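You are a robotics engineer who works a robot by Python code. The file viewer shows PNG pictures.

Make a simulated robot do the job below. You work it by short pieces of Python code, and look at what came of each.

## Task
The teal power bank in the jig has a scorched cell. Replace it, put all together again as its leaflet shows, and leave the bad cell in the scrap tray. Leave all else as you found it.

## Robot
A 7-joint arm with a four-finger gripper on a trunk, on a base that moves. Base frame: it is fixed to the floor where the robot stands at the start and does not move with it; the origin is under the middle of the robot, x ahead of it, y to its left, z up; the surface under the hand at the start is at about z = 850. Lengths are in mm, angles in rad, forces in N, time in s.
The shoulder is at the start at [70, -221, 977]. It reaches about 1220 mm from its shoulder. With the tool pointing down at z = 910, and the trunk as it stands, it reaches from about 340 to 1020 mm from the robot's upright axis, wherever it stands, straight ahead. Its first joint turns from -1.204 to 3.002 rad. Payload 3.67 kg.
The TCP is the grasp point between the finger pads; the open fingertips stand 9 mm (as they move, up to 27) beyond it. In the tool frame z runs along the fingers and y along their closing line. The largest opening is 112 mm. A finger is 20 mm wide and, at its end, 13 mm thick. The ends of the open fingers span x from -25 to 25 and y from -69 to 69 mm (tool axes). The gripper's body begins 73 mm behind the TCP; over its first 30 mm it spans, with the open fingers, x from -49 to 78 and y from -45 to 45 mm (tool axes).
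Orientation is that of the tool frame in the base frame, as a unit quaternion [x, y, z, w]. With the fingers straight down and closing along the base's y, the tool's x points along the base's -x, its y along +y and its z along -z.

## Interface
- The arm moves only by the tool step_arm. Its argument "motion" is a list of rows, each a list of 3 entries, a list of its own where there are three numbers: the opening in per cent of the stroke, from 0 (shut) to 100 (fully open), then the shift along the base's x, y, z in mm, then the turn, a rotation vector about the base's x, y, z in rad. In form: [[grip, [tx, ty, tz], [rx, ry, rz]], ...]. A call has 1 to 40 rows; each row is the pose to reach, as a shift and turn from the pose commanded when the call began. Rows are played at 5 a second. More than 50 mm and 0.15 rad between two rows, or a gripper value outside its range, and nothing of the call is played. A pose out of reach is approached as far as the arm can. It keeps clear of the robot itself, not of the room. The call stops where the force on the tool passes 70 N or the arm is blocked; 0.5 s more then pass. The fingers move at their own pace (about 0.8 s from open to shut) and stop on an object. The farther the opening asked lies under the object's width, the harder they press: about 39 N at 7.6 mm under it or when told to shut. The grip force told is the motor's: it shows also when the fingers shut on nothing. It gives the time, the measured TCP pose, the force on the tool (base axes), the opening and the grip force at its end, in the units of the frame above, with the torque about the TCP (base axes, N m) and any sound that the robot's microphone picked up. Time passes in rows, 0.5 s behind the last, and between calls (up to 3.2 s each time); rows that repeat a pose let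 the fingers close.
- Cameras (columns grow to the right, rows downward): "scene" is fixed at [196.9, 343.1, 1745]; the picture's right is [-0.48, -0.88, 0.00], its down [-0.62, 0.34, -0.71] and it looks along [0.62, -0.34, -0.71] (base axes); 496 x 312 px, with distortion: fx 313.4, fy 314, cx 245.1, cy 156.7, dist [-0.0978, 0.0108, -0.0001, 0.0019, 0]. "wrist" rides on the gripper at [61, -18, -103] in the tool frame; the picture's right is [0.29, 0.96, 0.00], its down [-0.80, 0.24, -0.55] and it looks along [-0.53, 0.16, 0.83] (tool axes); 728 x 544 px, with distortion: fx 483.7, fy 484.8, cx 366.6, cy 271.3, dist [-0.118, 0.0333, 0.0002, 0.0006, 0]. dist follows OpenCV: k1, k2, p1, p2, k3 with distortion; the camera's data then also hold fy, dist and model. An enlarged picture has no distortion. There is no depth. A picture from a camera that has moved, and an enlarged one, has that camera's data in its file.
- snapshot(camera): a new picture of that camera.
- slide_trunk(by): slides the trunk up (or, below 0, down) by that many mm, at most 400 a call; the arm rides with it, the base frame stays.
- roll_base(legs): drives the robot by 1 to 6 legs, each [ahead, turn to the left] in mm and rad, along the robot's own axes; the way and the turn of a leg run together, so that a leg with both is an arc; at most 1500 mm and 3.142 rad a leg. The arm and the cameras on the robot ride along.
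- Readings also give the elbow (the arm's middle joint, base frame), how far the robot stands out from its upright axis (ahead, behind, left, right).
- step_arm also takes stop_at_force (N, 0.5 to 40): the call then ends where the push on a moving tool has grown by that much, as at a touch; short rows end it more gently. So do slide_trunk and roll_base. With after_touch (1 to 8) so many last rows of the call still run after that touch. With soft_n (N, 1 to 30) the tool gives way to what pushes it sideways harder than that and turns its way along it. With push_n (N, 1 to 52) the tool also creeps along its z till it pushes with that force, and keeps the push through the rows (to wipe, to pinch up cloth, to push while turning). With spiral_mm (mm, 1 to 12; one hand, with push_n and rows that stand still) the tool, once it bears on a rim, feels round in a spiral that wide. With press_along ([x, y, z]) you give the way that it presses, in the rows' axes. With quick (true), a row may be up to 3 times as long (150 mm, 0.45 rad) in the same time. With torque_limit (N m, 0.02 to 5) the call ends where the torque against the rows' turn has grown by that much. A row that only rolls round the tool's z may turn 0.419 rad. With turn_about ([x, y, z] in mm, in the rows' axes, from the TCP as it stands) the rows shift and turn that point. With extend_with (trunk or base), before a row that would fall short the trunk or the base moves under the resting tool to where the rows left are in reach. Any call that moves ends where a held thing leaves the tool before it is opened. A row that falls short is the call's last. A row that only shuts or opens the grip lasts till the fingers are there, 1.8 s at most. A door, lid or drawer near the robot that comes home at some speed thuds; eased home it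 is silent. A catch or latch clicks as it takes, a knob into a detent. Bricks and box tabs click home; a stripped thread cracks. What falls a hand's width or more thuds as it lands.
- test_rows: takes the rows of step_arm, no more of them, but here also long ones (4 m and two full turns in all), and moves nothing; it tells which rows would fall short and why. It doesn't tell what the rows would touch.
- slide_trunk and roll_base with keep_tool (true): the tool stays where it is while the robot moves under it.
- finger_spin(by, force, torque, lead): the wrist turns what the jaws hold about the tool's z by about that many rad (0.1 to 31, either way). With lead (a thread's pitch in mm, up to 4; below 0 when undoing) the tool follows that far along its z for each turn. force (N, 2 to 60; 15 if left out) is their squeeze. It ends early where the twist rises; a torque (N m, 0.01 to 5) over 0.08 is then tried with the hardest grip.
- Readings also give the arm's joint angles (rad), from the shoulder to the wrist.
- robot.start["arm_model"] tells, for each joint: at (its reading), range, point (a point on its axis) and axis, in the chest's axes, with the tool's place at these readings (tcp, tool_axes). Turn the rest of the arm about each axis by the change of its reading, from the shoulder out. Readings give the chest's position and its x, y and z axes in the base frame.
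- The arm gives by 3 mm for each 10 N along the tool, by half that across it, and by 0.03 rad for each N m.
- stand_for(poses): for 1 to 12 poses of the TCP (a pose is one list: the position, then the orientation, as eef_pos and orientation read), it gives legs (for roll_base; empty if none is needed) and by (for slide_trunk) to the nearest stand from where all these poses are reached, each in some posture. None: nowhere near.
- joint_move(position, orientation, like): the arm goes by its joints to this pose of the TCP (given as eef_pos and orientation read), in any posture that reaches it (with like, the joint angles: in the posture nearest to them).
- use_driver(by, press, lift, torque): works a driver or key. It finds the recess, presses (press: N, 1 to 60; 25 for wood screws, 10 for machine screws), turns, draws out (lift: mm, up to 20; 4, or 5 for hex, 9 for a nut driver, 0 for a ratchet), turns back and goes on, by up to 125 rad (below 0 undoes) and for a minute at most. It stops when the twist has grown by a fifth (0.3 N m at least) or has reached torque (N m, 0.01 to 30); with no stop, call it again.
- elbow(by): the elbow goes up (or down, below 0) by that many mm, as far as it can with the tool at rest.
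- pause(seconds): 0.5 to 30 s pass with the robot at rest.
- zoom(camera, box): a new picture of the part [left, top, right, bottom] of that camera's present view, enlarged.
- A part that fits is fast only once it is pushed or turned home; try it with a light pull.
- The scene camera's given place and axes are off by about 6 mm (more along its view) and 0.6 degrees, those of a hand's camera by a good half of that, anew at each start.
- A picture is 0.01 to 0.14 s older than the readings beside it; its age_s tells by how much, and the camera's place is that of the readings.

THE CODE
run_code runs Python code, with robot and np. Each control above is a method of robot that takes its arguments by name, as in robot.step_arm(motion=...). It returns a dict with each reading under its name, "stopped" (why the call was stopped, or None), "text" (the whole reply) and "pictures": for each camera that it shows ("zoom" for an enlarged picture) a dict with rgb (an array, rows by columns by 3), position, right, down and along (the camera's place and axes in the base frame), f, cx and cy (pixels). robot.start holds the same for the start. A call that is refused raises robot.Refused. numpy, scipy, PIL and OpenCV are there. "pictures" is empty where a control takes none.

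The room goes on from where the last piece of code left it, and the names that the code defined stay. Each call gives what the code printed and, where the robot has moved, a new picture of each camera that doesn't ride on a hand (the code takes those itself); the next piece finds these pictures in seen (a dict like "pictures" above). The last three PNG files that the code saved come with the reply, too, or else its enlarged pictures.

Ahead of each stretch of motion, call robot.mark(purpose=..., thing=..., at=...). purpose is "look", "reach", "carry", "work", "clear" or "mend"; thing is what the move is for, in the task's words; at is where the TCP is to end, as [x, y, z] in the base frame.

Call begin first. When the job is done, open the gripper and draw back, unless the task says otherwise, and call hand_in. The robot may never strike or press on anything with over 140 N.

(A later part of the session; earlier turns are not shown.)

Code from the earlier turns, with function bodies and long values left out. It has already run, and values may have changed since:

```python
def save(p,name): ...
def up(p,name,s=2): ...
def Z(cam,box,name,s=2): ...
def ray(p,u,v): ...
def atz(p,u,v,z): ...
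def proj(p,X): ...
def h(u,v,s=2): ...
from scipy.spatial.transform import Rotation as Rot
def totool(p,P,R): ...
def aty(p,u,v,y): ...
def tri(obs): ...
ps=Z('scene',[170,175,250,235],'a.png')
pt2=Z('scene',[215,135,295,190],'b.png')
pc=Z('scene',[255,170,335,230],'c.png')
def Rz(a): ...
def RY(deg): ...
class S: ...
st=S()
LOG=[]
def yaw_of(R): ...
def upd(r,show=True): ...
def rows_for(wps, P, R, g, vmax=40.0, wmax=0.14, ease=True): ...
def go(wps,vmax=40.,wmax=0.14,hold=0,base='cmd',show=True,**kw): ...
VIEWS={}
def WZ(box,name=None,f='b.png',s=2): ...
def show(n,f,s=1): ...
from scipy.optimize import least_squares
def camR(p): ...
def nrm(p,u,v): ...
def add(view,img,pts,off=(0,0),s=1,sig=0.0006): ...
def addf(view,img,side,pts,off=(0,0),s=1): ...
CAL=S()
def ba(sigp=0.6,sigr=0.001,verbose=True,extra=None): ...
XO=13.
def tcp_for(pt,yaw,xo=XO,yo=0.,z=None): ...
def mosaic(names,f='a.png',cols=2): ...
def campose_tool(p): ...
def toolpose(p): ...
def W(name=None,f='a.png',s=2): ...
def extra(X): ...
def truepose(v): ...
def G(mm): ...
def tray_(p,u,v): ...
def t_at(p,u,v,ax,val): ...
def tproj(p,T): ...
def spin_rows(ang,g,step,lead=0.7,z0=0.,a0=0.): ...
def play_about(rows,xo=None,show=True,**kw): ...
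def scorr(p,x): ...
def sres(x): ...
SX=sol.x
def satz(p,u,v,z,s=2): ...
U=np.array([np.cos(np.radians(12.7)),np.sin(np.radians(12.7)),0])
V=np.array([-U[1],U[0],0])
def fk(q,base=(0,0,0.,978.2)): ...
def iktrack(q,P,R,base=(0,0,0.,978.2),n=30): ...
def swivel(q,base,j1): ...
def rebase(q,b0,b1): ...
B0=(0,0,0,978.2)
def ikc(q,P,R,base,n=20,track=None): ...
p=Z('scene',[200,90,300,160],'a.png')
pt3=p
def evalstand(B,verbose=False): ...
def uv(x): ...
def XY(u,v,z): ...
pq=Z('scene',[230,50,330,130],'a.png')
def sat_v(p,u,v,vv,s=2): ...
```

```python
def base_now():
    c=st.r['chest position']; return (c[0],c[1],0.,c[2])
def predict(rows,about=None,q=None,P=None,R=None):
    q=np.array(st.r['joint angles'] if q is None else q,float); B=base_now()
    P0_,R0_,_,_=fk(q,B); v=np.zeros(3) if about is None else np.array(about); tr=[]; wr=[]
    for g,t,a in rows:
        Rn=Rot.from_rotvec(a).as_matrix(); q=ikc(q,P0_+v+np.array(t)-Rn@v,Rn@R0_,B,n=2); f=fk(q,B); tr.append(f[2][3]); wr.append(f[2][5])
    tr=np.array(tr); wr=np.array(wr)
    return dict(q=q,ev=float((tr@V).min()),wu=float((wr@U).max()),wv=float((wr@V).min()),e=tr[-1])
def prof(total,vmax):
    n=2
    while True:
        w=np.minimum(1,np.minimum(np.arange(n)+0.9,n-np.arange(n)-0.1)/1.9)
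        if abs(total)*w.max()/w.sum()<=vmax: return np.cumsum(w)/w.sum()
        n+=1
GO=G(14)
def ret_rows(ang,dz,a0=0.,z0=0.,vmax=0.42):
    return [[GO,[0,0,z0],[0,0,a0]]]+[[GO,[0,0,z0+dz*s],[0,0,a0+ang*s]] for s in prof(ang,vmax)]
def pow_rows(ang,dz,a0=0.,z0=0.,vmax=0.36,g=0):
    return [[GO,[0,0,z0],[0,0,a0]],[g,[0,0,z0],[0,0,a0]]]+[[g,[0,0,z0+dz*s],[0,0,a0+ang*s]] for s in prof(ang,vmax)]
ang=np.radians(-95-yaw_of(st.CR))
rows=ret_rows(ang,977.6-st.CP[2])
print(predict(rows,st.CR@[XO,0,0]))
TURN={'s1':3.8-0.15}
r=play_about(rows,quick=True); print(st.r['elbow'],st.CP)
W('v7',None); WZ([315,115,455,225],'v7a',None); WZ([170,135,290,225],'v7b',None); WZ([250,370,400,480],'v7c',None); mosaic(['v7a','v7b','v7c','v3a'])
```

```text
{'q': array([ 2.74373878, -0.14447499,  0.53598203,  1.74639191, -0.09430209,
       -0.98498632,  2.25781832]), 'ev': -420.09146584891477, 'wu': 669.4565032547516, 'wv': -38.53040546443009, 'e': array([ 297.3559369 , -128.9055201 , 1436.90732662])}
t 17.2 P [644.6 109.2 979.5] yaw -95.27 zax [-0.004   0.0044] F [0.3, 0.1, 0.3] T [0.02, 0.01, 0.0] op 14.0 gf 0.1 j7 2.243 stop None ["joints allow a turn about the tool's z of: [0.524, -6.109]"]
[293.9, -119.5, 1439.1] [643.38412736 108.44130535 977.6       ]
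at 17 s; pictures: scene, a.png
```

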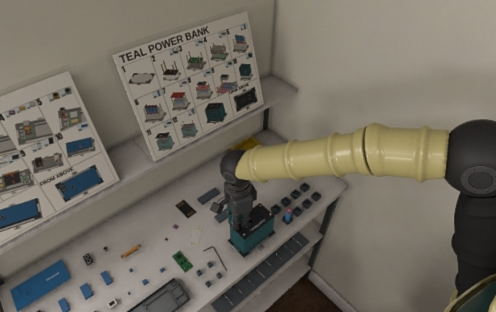

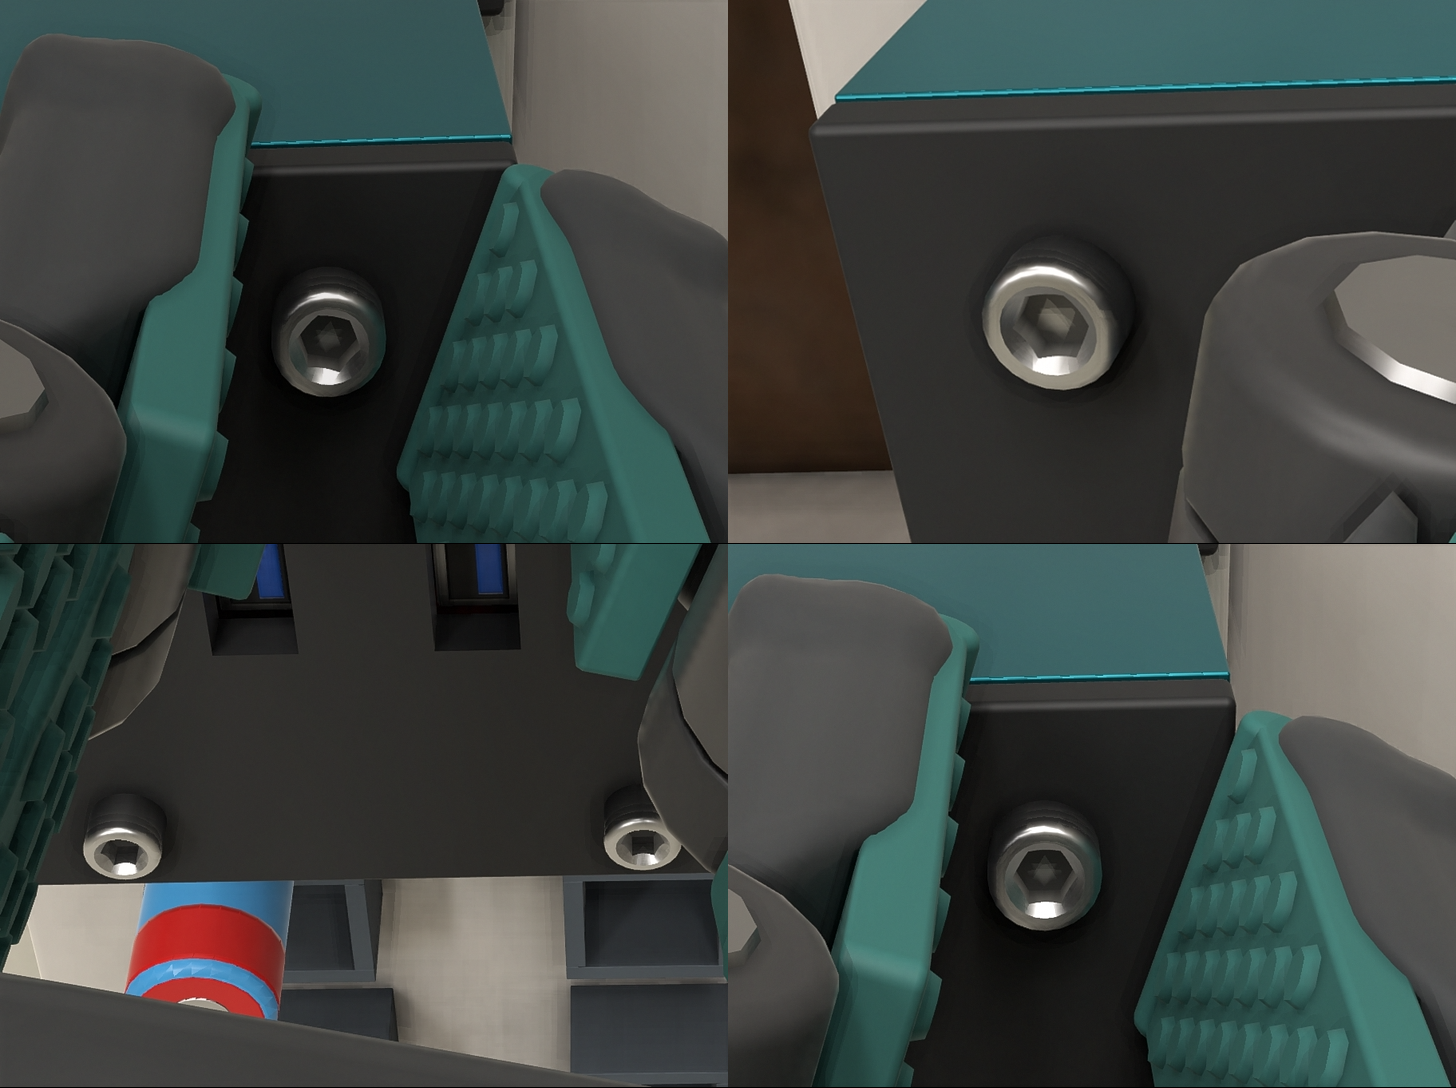

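```python
STROKE=np.radians(170)
def ret_rows(ang,dz,a0=0.,z0=0.,vmax=0.42):
    return [[GO,[0,0,z0],[0,0,a0]]]*2+[[GO,[0,0,z0+dz*s],[0,0,a0+ang*s]] for s in prof(ang,vmax)]
def pow_rows(ang,dz,a0=0.,z0=0.,vmax=0.36,g=0):
    return [[g,[0,0,z0],[0,0,a0]]]*2+[[g,[0,0,z0+dz*s],[0,0,a0+ang*s]] for s in prof(ang,vmax)]
def guard(rows,about=None,lim=-402):
    pr=predict(rows,about); assert pr['ev']>lim,pr; return pr
def brief(r):
    mf=[l for l in r['text'].split('\n') if l.startswith('mean force') or 'sound' in l or 'hear' in l]
    print('t',r['clock'],'z',st.P[2],'F',r['contact_force'],'T',r['ft_torque'],'op',r['opening'],'ev',int(np.array(r['elbow'])@V),mf,r['stopped'])
def undo_stroke(zs,first=False,pull=0.,ang=None,lead=0.7):
    ang=ang or STROKE
    dz=zs-st.CP[2]
    rows=[] if first else ret_rows(-ang,dz)
    a0=0 if first else -ang
    rows+=pow_rows(ang,lead*ang/2/np.pi+pull,a0,dz)
    if pull: rows+=[rows[-1]]*2
    guard(rows,st.CR@[XO,0,0])
    r=play_about(rows,quick=True,show=False); brief(r); return r
for i in range(4):
    r=undo_stroke(977.6,first=(i==0)); TURN['s1']+=STROKE
    if r['stopped']: break
    WZ([340,150,420,210],'t%d'%i,None)
mosaic(['t0','t1','t2','t3'])
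```

```text
t 20.3 z 978.3 F [0.5, -0.2, 0.1] T [0.0, 0.03, 0.0] op 6.4 ev -392 [] None
t 25.7 z 978.1 F [0.6, 1.0, 0.1] T [-0.02, -0.04, -0.02] op 6.7 ev -392 [] None
t 31.7 z 978.3 F [3.8, -2.6, 0.6] T [-0.02, -0.13, 0.05] op 5.7 ev -393 [] None
t 37.5 z 978.4 F [1.1, -0.8, -0.4] T [-0.05, -0.05, 0.06] op 6.2 ev -394 [] None
at 38 s; pictures: scene, a.png
```

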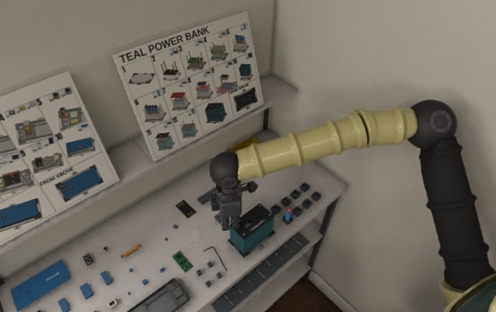

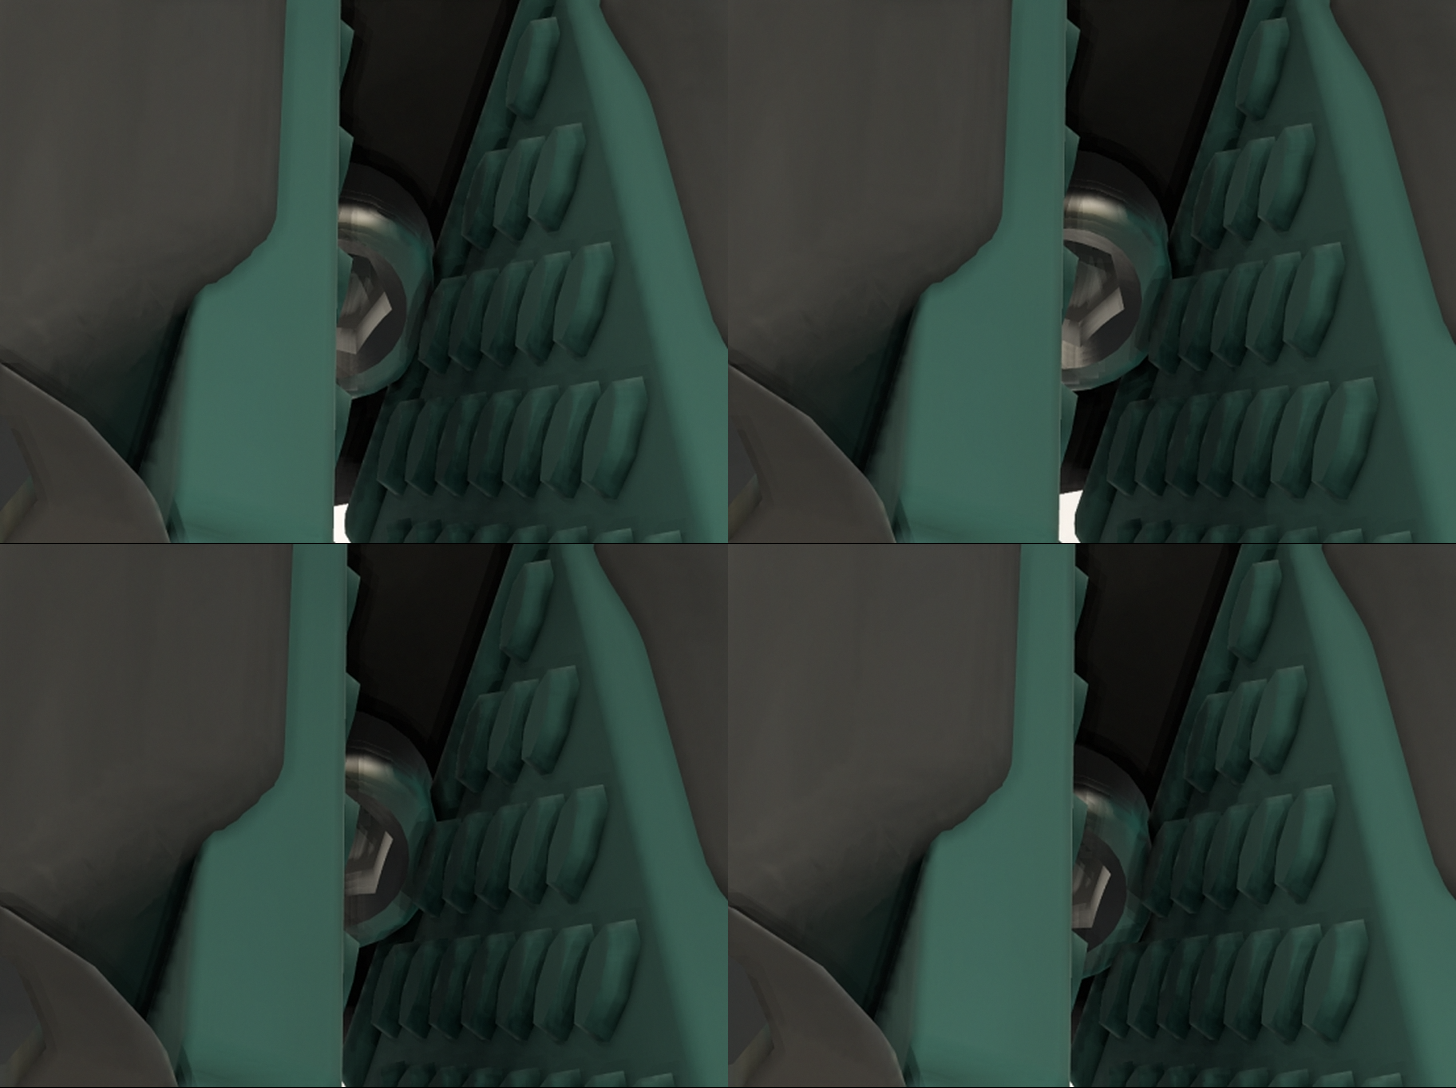

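```python
rows=ret_rows(-STROKE,977.6-st.CP[2]); guard(rows,st.CR@[XO,0,0])
r=play_about(rows,quick=True)
W('v8',None); WZ([315,115,455,225],'v8a',None); WZ([170,135,290,225],'v8b',None); WZ([250,370,400,480],'v8c',None); ps8=Z('scene',[222,215,262,245],'b.png'); mosaic(['v8a','v8b','v8c','v7a'])
```

```text
t 40.8 P [643.4 109.7 978.9] yaw -94.94 zax [0.0016 0.0042] F [-0.3, 0.1, 0.6] T [0.0, -0.02, 0.03] op 14.0 gf 0.0 j7 2.283 stop None ["joints allow a turn about the tool's z of: [0.524, -6.109]"]
at 41 s; pictures: scene, b.png, a.png
```

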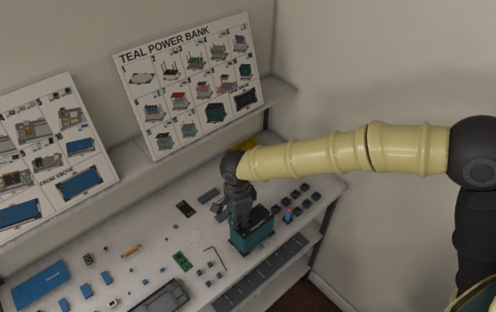

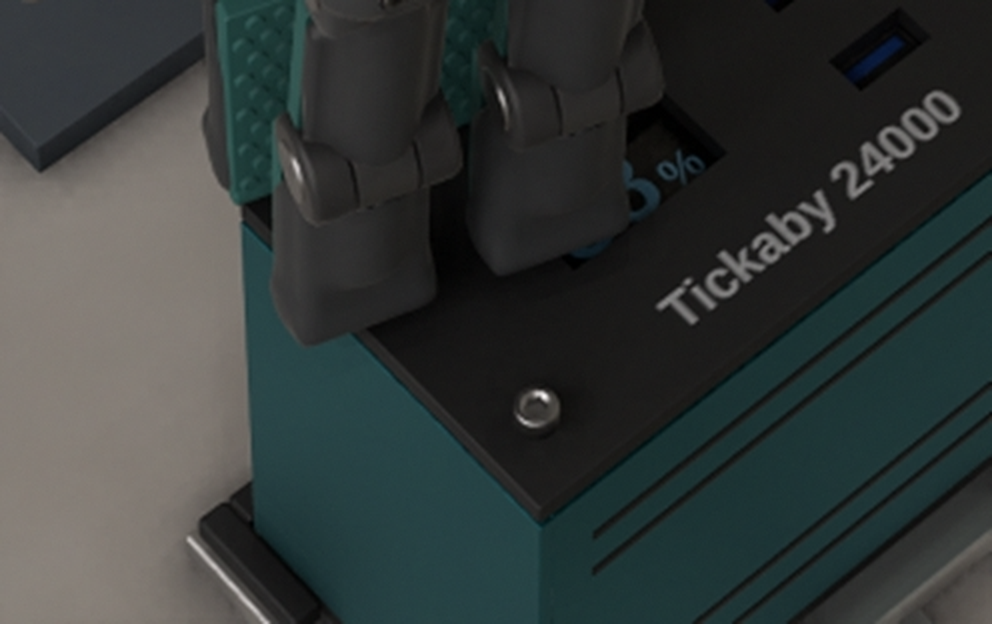

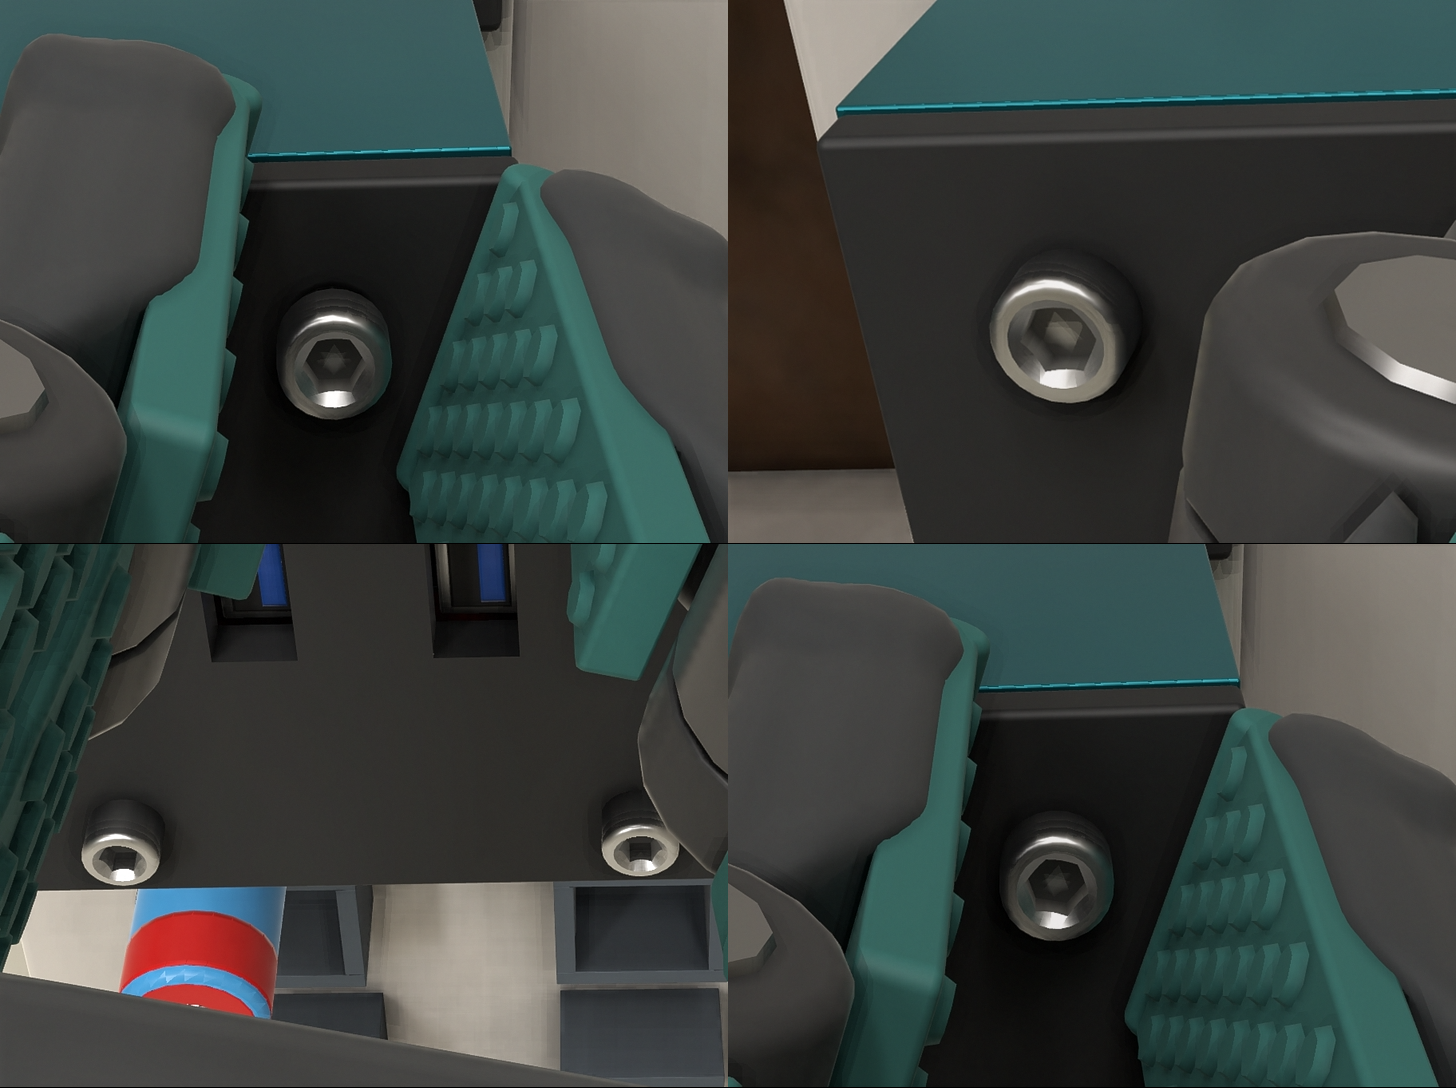

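```python
def obs(img,pts,off=(0,0),s=1): return {k:nrm(VIEWS[img],*h(u-off[0],v-off[1],s)) for k,(u,v) in pts.items()}
def locate(view,ob,pts=None,sp=0.6,sr=0.002,verbose=True):
    pts=pts or CAL.pts; P,R=toolpose(VIEWS[view])
    def f(x):
        Rv=Rot.from_rotvec(x[3:]*1e-3).as_matrix()@R; Pv=P+x[:3]; e=[]
        for k,xy in ob.items():
            c=CAL.R.T@(Rv.T@(pts[k]-Pv)-CAL.t); e+=list((c[:2]/c[2]-xy)/0.0006)
        return np.r_[e,x[:3]/sp,x[3:]*1e-3/sr]
    s=least_squares(f,np.zeros(6)); Pv=P+s.x[:3]; Rv=Rot.from_rotvec(s.x[3:]*1e-3).as_matrix()@R
    if verbose: print(view,'true',Pv.round(2),'cmd-true',(VIEWS[view]['CP']-Pv).round(2),'yaw %.2f'%yaw_of(Rv),'zax',Rv[:2,2].round(4),'res',s.fun[:-6].round(1))
    VIEWS[view]['TP']=(Pv,Rv); return Pv,Rv
def wray(TP,xy):
    d=TP[1]@CAL.R@np.r_[xy,1]; return TP[0]+TP[1]@CAL.t, d/np.linalg.norm(d)
def w_at(TP,xy,z):
    o,d=wray(TP,xy); return o+d*(z-o[2])/d[2]
def on_axis(TP,xy,pt):
    o,d=wray(TP,xy); s=(np.array(pt[:2])-o[:2])@d[:2]/(d[:2]@d[:2]); return o+s*d
for v,o1,s1p in(('v7',{**obs('v7b',dict(s2=(1046,330),lFL=(811,131)),(728,0)),**obs('v7c',dict(s3=(122,853),s4=(643,846)),(0,544))},obs('v7a',dict(s=(327.5,346)))['s']),
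             ('v8',{**obs('v8b',dict(s2=(1053,344),lFL=(818,146)),(728,0)),**obs('v8c',dict(s3=(120,860),s4=(640,852)),(0,544))},obs('v8a',dict(s=(333,368)))['s'])):
    TP=locate(v,o1); x=on_axis(TP,s1p,CAL.pts['s1']); print(x-CAL.pts['s1'],TP[1].T@(x-TP[0]))
print(TURN)
```

```text
v7 true [643.53 109.23 977.82] cmd-true [-0.14 -0.78 -0.22] yaw -95.46 zax [-0.0024  0.0011] res [ 1.8  0.1 -0.6 -0.3 -0.9  0.6 -0.9 -0.3]
[-0.15319788 -0.03883618  0.07806706] [12.49529876  0.39198536 23.52811845]
v8 true [643.09 110.03 977.88] cmd-true [ 0.29 -1.59 -0.28] yaw -95.23 zax [0.0013 0.0022] res [ 1.5  0.3 -0.6 -0.6 -0.7  0.3 -0.7 -0.1]
[-0.06394784 -0.01742644  1.22349101] [11.72928582  0.95274824 22.46323811]
{'s1': np.float64(15.518238913561442)}
at 41 s; pictures: none, as the robot has not moved
```

```python
for l in LOG: print(l['clock'],l['robot x, y, heading'],l['chest position'],l['joint angles'])
def undo_stroke(zs,first=False,pull=0.,ang=None,lead=0.7,dxy=(0,0)):
    ang=ang or STROKE
    dz=zs-st.CP[2]
    rows=[] if first else ret_rows(-ang,dz)
    a0=0 if first else -ang
    pr=pow_rows(ang,lead*ang/2/np.pi+pull,a0,dz)
    if first and (np.hypot(*dxy)>0.05 or abs(dz)>0.05): pr=[[GO]+pr[0][1:]]+pr
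    rows+=pr
    if pull: rows+=[rows[-1]]*2
    rows=[[g,[t[0]+dxy[0],t[1]+dxy[1],t[2]],a] for g,t,a in rows]
    guard(rows,st.CR@[XO,0,0])
    r=play_about(rows,quick=True,show=False); brief(r); return r
def fz(r):
    for l in r['text'].split('\n'):
        if l.startswith('mean force'): return eval(l.split(':')[1])
    return r['contact_force']
d=(st.CR@np.array([11.73-13,0.95,0]))[:2]*0.8; print(d)
rise=1.4
for i in range(5):
    r=undo_stroke(977.6+max(0,rise-1.4),first=(i==0),pull=0.5,dxy=d if i==0 else (0,0)); TURN['s1']+=STROKE; rise+=0.31
    if r['stopped'] or fz(r)[2]>-0.5: break
    WZ([340,150,420,210],'t%d'%i,None)
WZ([315,115,455,225],'tl','a.png',1)
```

```text
1.6 [1.6, 2.4, -0.002] [-0.6, -0.3, 978.2] [2.773, -0.106, 0.599, 1.667, -0.136, -1.115, 0.442]
5.0 [1.6, 2.4, -0.002] [-0.3, -0.3, 978.1] [2.768, -0.15, 0.531, 1.717, -0.073, -1.03, 2.246]
8.2 [1.6, 2.4, -0.002] [-0.4, -0.3, 978.0] [2.752, -0.162, 0.522, 1.745, -0.07, -0.981, 2.241]
9.8 [1.6, 2.4, -0.002] [-0.4, -0.3, 978.1] [2.752, -0.162, 0.522, 1.747, -0.068, -0.981, 2.241]
12.0 [1.6, 2.4, -0.002] [-0.1, -0.5, 978.3] [2.578, 0.033, 0.754, 1.705, -0.452, -1.072, 1.346]
14.1 [1.6, 2.4, -0.002] [0.3, -0.9, 977.0] [2.211, 0.257, 1.258, 1.731, -0.976, -1.375, -0.827]
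17.2 [1.6, 2.4, -0.002] [0.5, -0.5, 976.9] [2.752, -0.161, 0.524, 1.747, -0.068, -0.981, 2.243]
20.3 [1.6, 2.4, -0.002] [0.3, -0.5, 977.2] [2.311, 0.204, 1.121, 1.703, -0.859, -1.283, -0.087]
25.7 [1.6, 2.4, -0.002] [0.5, -0.7, 977.0] [2.306, 0.208, 1.129, 1.702, -0.864, -1.288, -0.086]
31.7 [1.6, 2.4, -0.002] [0.6, -0.7, 976.8] [2.304, 0.208, 1.133, 1.703, -0.867, -1.292, -0.08]
37.5 [1.6, 2.4, -0.002] [0.5, -0.7, 976.8] [2.299, 0.211, 1.138, 1.702, -0.871, -1.299, -0.079]
40.8 [1.6, 2.4, -0.002] [0.3, -0.6, 976.4] [2.737, -0.134, 0.553, 1.747, -0.12, -0.983, 2.283]
[ 0.66855774 -1.07837218]
t 44.3 z 978.8 F [-1.9, 3.0, -0.9] T [0.08, 0.03, -0.04] op 6.2 ev -395 ['mean force: [-1.08, 2.79, -0.31]'] None
at 44 s; pictures: scene, a.png
```

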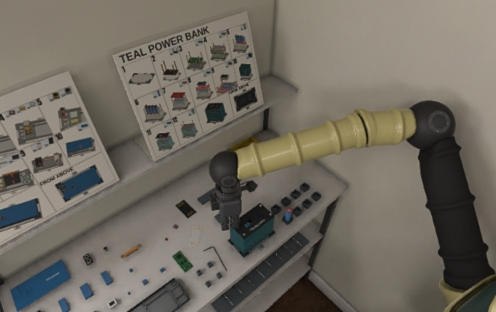

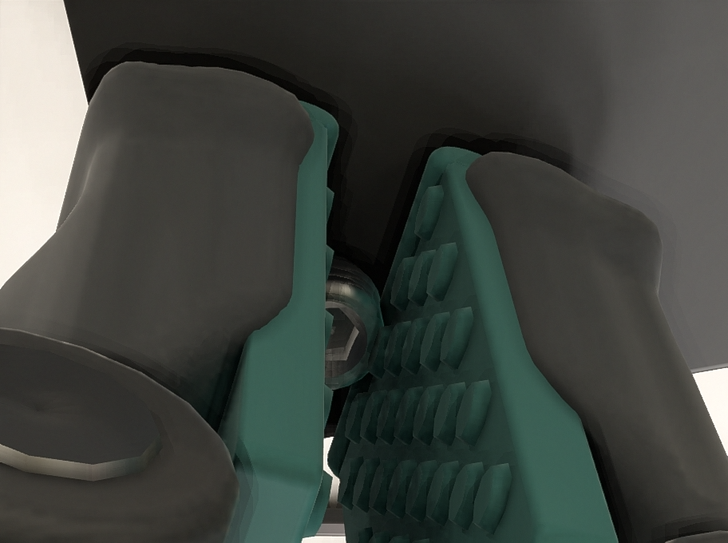

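```python
for i in range(4):
    r=undo_stroke(977.6+max(0,rise-1.4),pull=1.2); TURN['s1']+=STROKE; rise+=0.31
    WZ([340,150,420,210],'t%d'%i,None)
    if r['stopped'] or fz(r)[2]>-0.8: break
print(rise,TURN)
mosaic(['t%d'%k for k in range(i+1)])
```

```text
t 49.8 z 978.7 F [0.3, -0.7, -1.7] T [0.02, -0.05, 0.01] op 6.2 ev -397 ['mean force: [-0.66, 0.51, -1.66]'] None
t 55.4 z 979.2 F [1.2, 0.1, -2.9] T [-0.02, -0.04, 0.03] op 6.2 ev -396 ['mean force: [-0.13, -0.63, -2.63]'] None
t 61.3 z 979.6 F [1.0, 2.9, -0.5] T [0.05, -0.03, 0.04] op 6.8 ev -395 ['mean force: [0.45, 1.68, -1.16]'] None
t 67.1 z 982.6 F [0.8, 0.9, 0.6] T [0.02, -0.01, 0.05] op 6.1 ev -400 ['mean force: [1.04, 1.94, -0.14]'] None
2.95 {'s1': np.float64(30.353537555513242)}
at 67 s; pictures: scene, a.png
```

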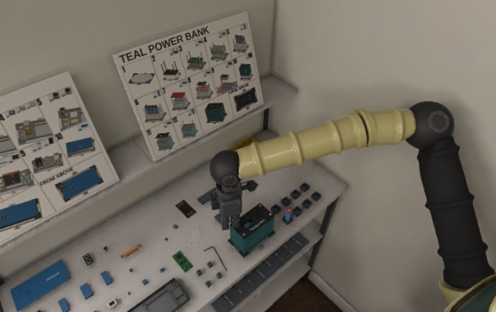

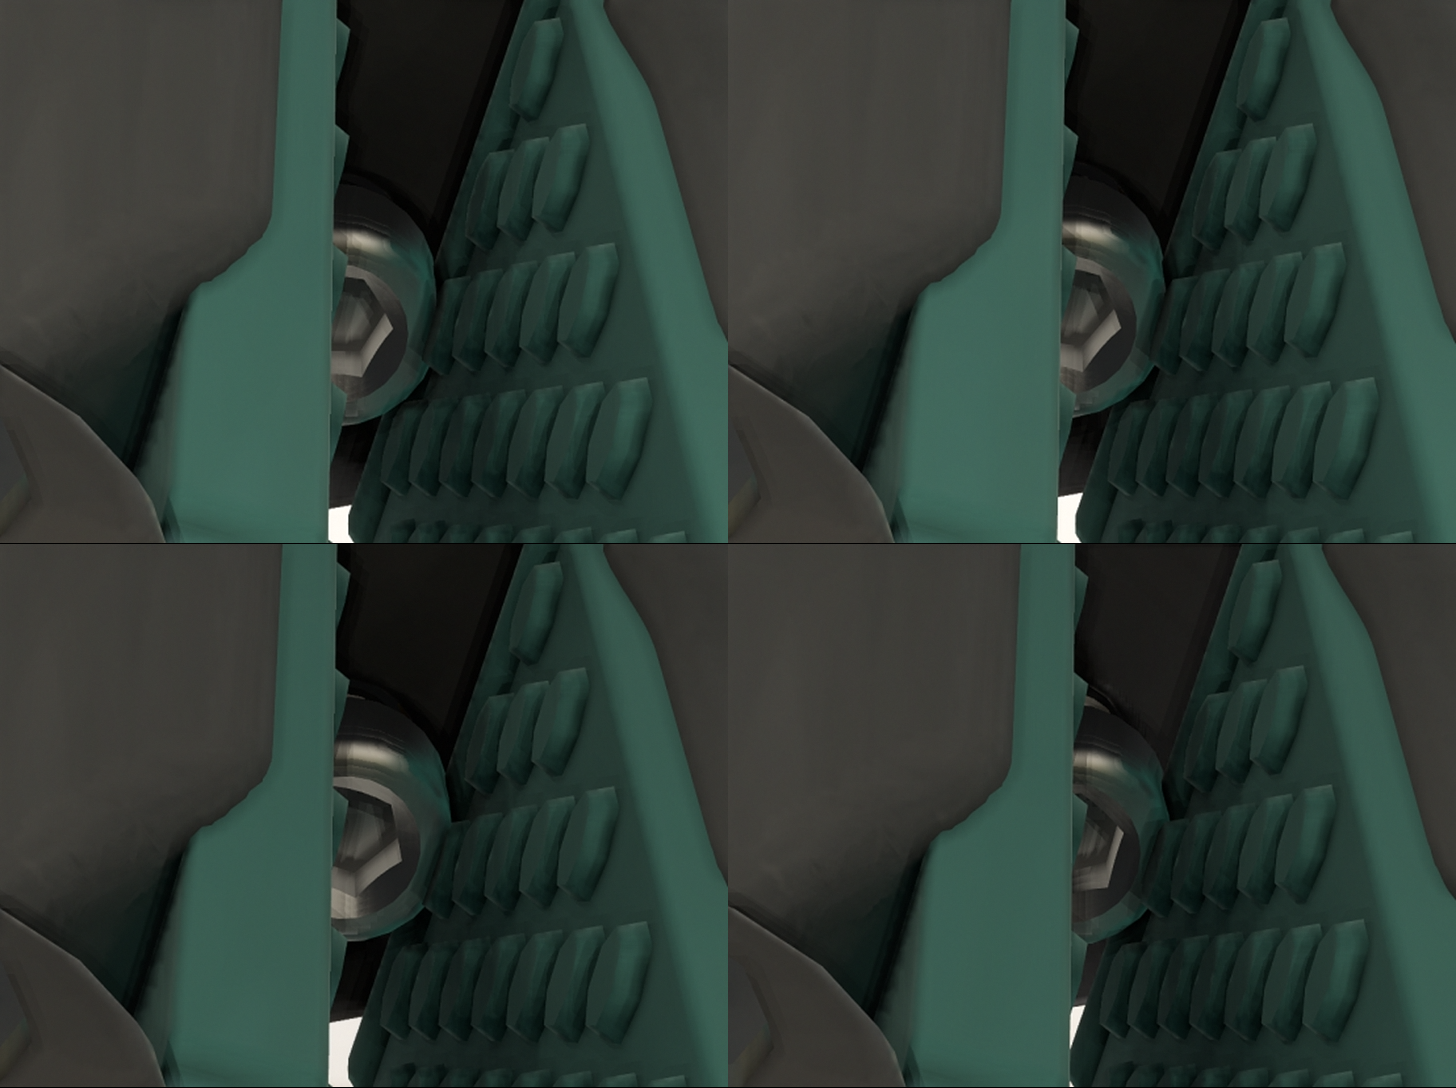

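```python
robot.mark(purpose='carry',thing='back left lid screw',at=[610,222,893])
c=st.CP.copy(); print(c)
r=go([(c+[0,0,1],None,0),(c+[0,0,2],None,0),(c+[0,0,3.5],None,0),(c+[0,0,6],None,0),(c+[0,0,10],None,0),(c+[0,0,15],None,0)],stop_at_force=5)
W('v9'); WZ([315,95,455,215],'v9a',None); pp=Z('scene',[215,200,255,230],'c.png'); up(VIEWS['v9a'],'b.png',1)
```

```text
[648.55035734 132.87049999 980.37055556]
t 68.8 P [648.6 134.1 997.8] yaw 75.05 zax [-0.0009  0.0044] F [0.2, -0.2, 0.1] T [-0.01, -0.01, -0.02] op 6.1 gf 37.9 j7 -0.079 stop None ["joints allow a turn about the tool's z of: [3.665, -3.142]"]
at 69 s; pictures: scene, a.png, c.png, b.png
```

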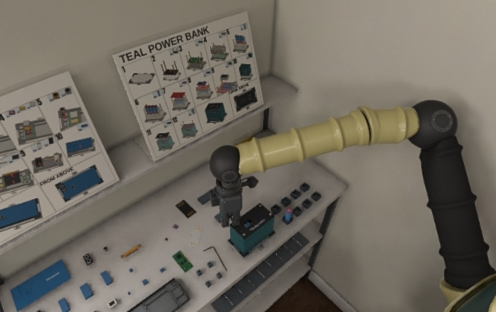

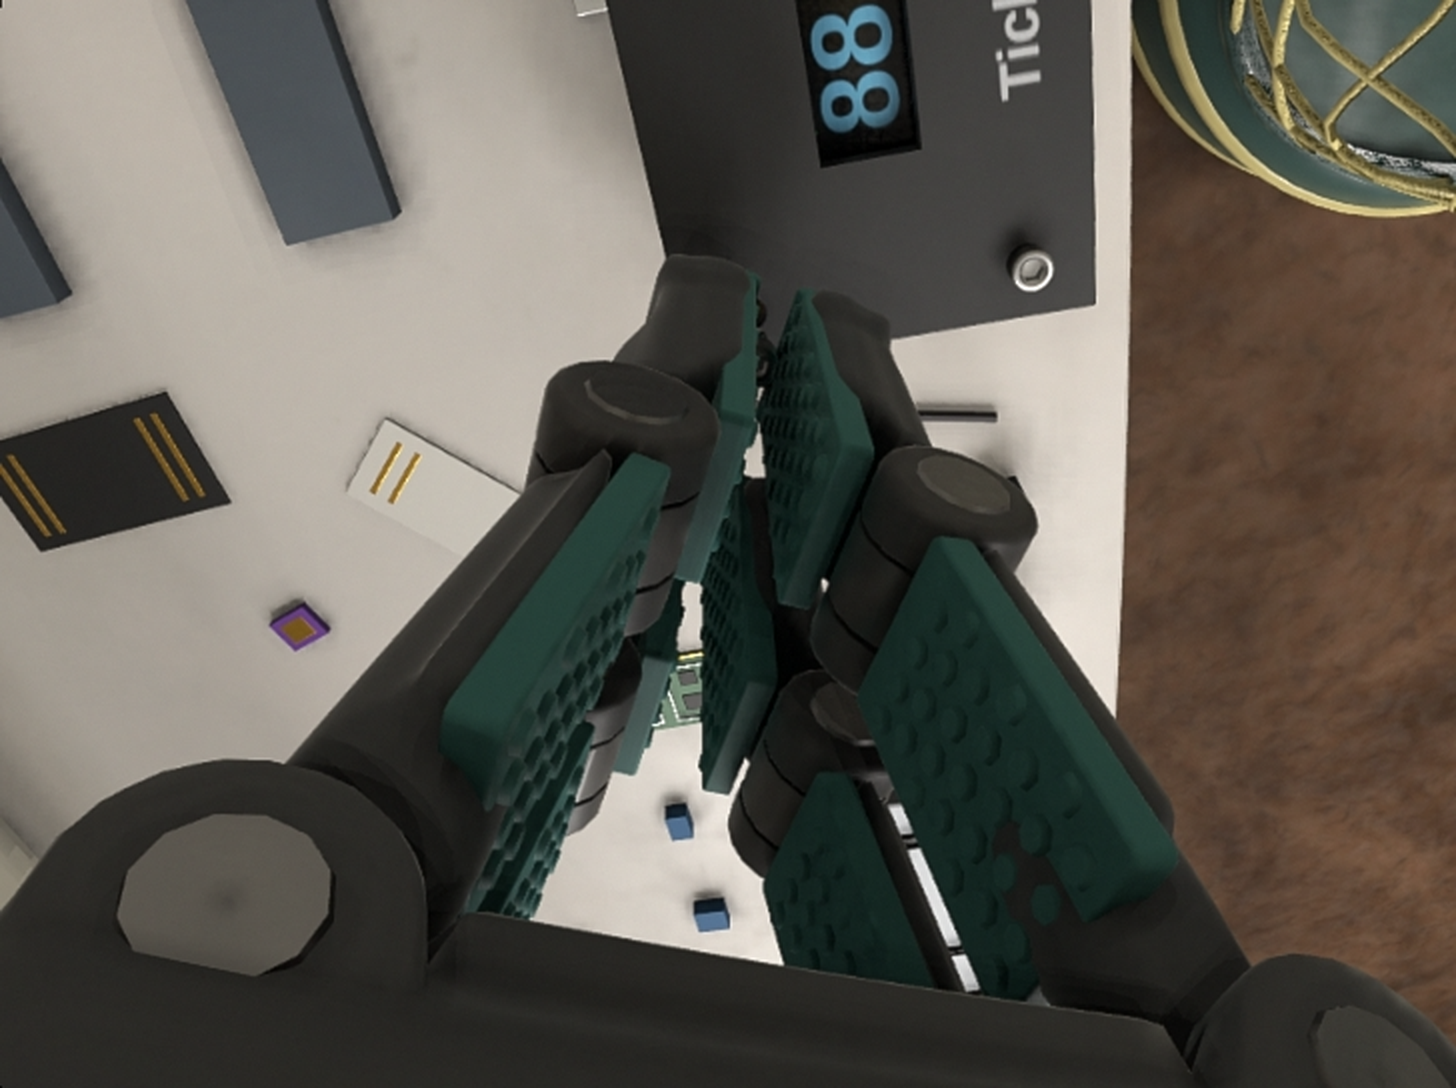

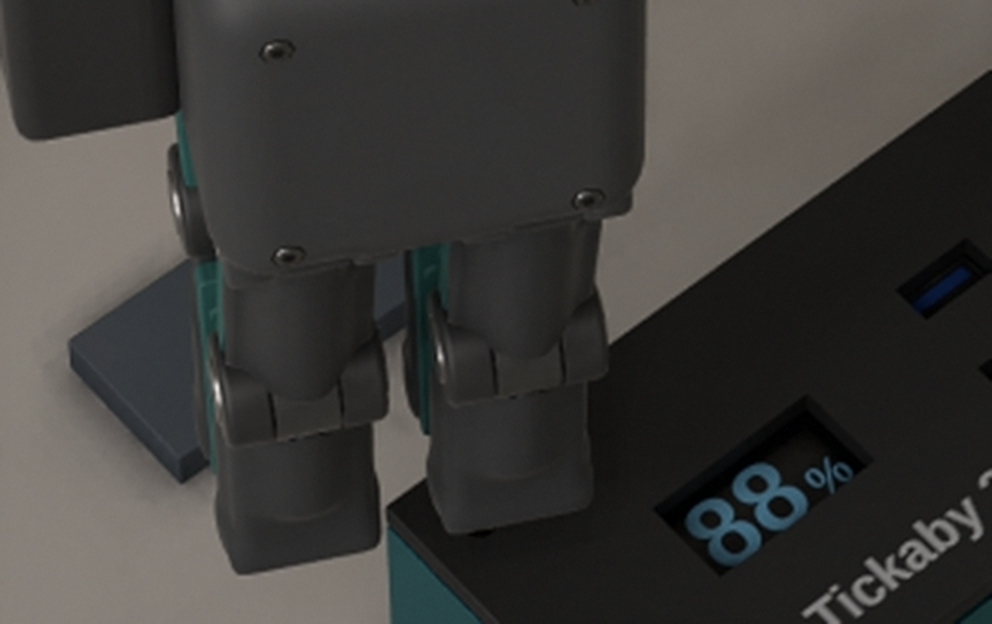

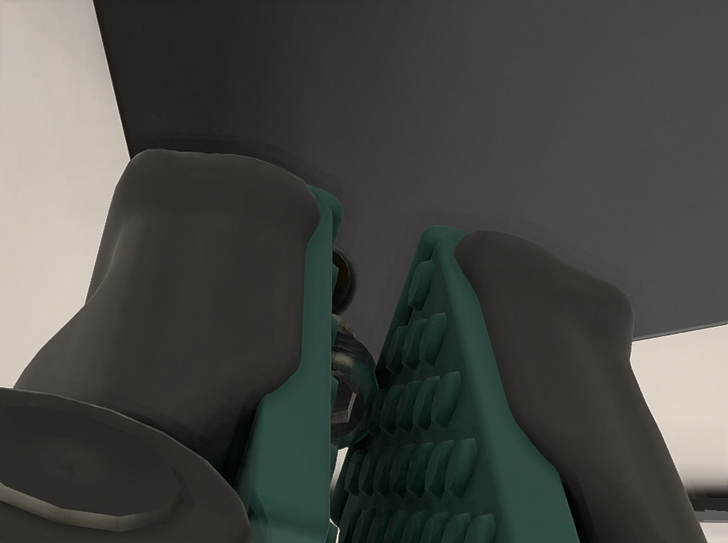

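```python
def smooth_rows(wps,P,R,g,vmax=30.,wmax=0.14,blend=True):
    # corner-rounded path through waypoints with ease-in and ease-out
    pts=[(np.array(P,float),Rot.from_matrix(R),g)]
    for p,r_,gg in wps:
        pts.append((np.array(p,float) if p is not None else pts[-1][0],Rot.from_matrix(r_) if r_ is not None else pts[-1][1],gg if gg is not None else pts[-1][2]))
    L=[max(np.linalg.norm(b[0]-a[0])/vmax,(b[1]*a[1].inv()).magnitude()/wmax,0.3) for a,b in zip(pts[:-1],pts[1:])]
    T=np.r_[0,np.cumsum(L)]
    def at(t):
        i=min(np.searchsorted(T,t,side='right')-1,len(L)-1); s=(t-T[i])/L[i]; a,b=pts[i],pts[i+1]
        return a[0]+(b[0]-a[0])*s, Rot.from_rotvec((b[1]*a[1].inv()).as_rotvec()*s)*a[1], a[2]+(b[2]-a[2])*s
    ts=prof(T[-1],1.0)*T[-1]; rows=[]
    for t in ts:
        p,rr,gg=at(min(t,T[-1]))
        rows.append([float(np.clip(gg,0,100)),(p-P).tolist(),(rr*Rot.from_matrix(R).inv()).as_rotvec().tolist()])
    return rows,pts[-1]
def mv(wps,vmax=30.,wmax=0.14,hold=0,show=True,lim=-402,**kw):
    rows,last=smooth_rows(wps,st.CP,st.CR,st.g,vmax,wmax); rows+=[rows[-1]]*hold
    pr=guard(rows,lim=lim); assert len(rows)<=40,len(rows)
    r=robot.step_arm(motion=rows,**kw); upd(r,show); st.g=last[2]
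    if r['stopped']: fixcmd(rows,r)
    else: st.CP=last[0].copy(); st.CR=last[1].as_matrix()
    if show: print('  ev',int(np.array(r['elbow'])@V),'wrist u max',int(pr['wu']))
    return r
def fixcmd(rows,r):
    # commanded pose lies on the rows' line, as far as the tool got
    path=np.array([[0,0,0]]+[x[1] for x in rows],float); m=st.P-st.EO-st.CP; best=None
    for i in range(len(rows)):
        a,b=path[i],path[i+1]; d=b-a; s=np.clip((m-a)@d/max(d@d,1e-9),0,1); e=np.linalg.norm(a+s*d-m)
        if best is None or e<best[0]: best=(e,i,a+s*d)
    st.CR=Rot.from_rotvec(rows[best[1]][2]).as_matrix()@st.CR; st.CP=st.CP+best[2]; print('  cmd now ~',st.CP.round(2))
st.EO=np.array([0.5,0.5,1.0])
_upd=upd
def upd(r,show=True):
    _upd(r,False)
    if show:
        extra=[l for l in r['text'].split('\n') if not any(l.startswith(k) for k in('clock','eef_pos','orientation','contact_force','ft_torque','opening','gripper_force','joint angles','elbow','trunk travel','robot x','stands out','chest','joints allow','stopped'))]
        print('t',r['clock'],'P',st.P,'yaw %.2f'%yaw_of(st.R),'F',r['contact_force'],'T',r['ft_torque'],'op',r['opening'],'gf',r['gripper_force'],'stop:',r['stopped'],extra)
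    return r
WZ([340,140,420,200],'v9b',None); WZ([460,90,580,180],'v9c',None); WZ([0,170,230,340],'v9d',None)
YB=-77.3
tgt=tcp_for(CAL.pts['hb'],YB,z=914)
mv([(XY(650,70,990),RY(-10),0),(tgt+[0,0,30],RY(YB),0),(tgt,None,0)],vmax=25)
W('v10'); mosaic(['v9b','v9c'],'b.png')
```

```text
t 73.7 P [603.5 249.  915.3] yaw -77.18 F [-0.6, -1.0, 0.1] T [-0.02, -0.01, 0.01] op 6.1 gf 37.9 stop: None []
  ev -158 wrist u max 661
at 74 s; pictures: scene, a.png, b.png
```

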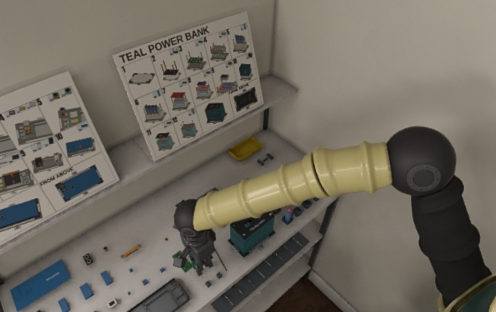

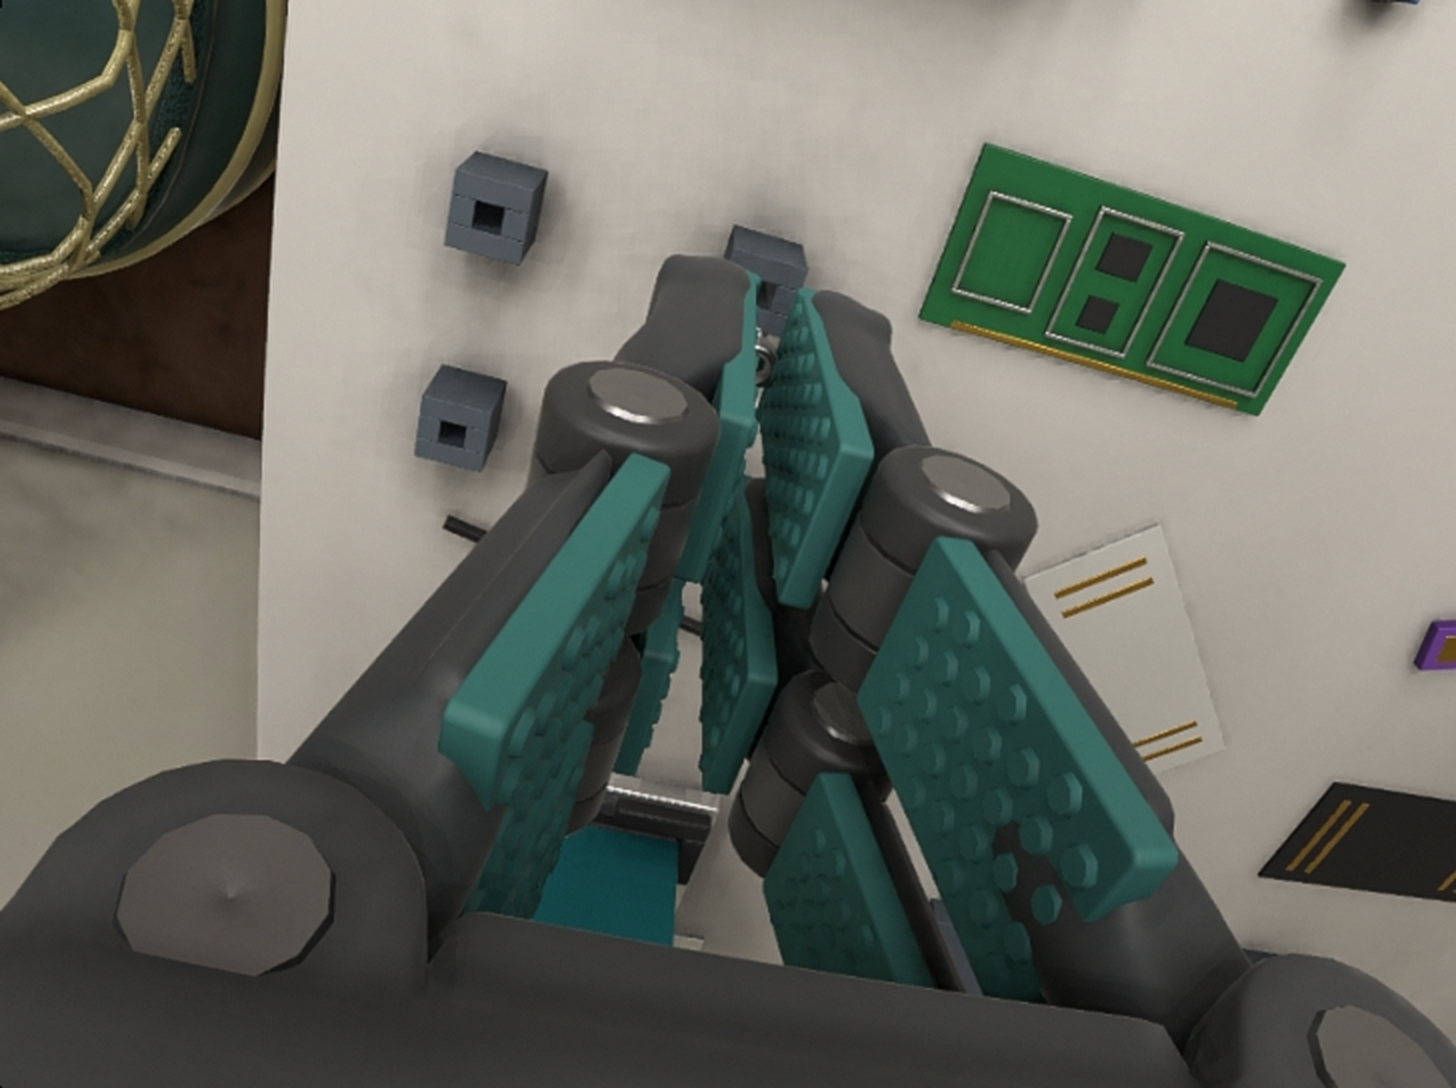

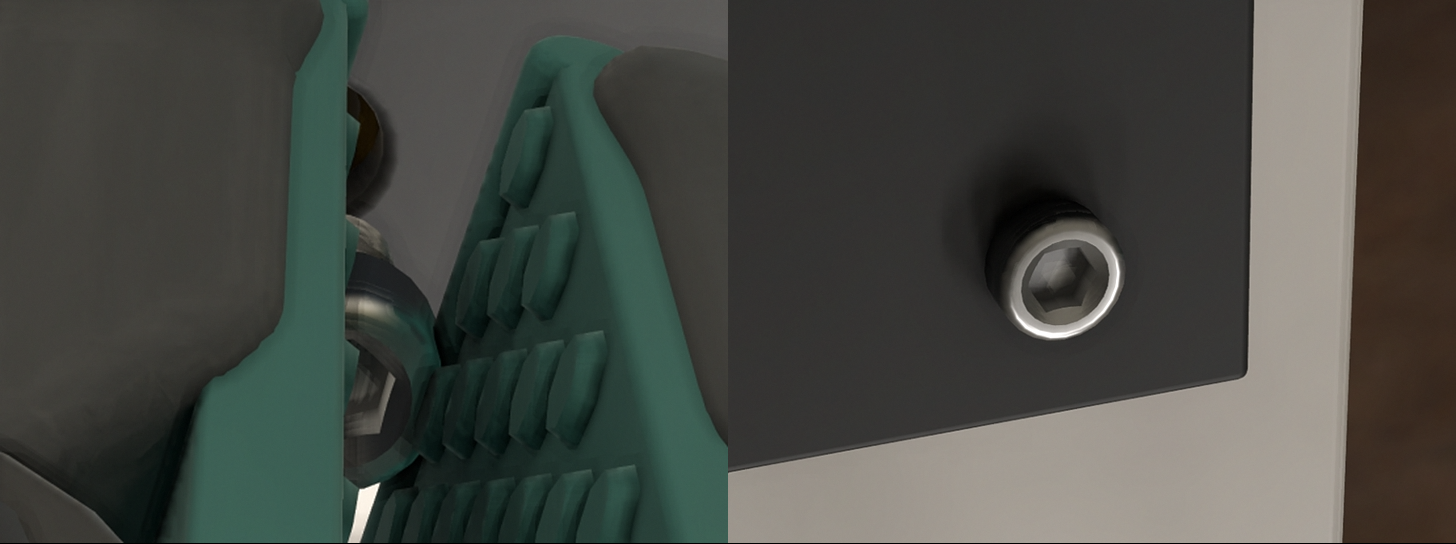

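```python
WZ([330,105,450,205],'v10a',None); WZ([170,65,400,240],'v10b',None); WZ([450,60,690,240],'v10c',None); WZ([345,140,425,200],'v10d',None)
mosaic(['v10a','v10b','v10c','v10d'])
```

```text
at 74 s; pictures: a.png
```

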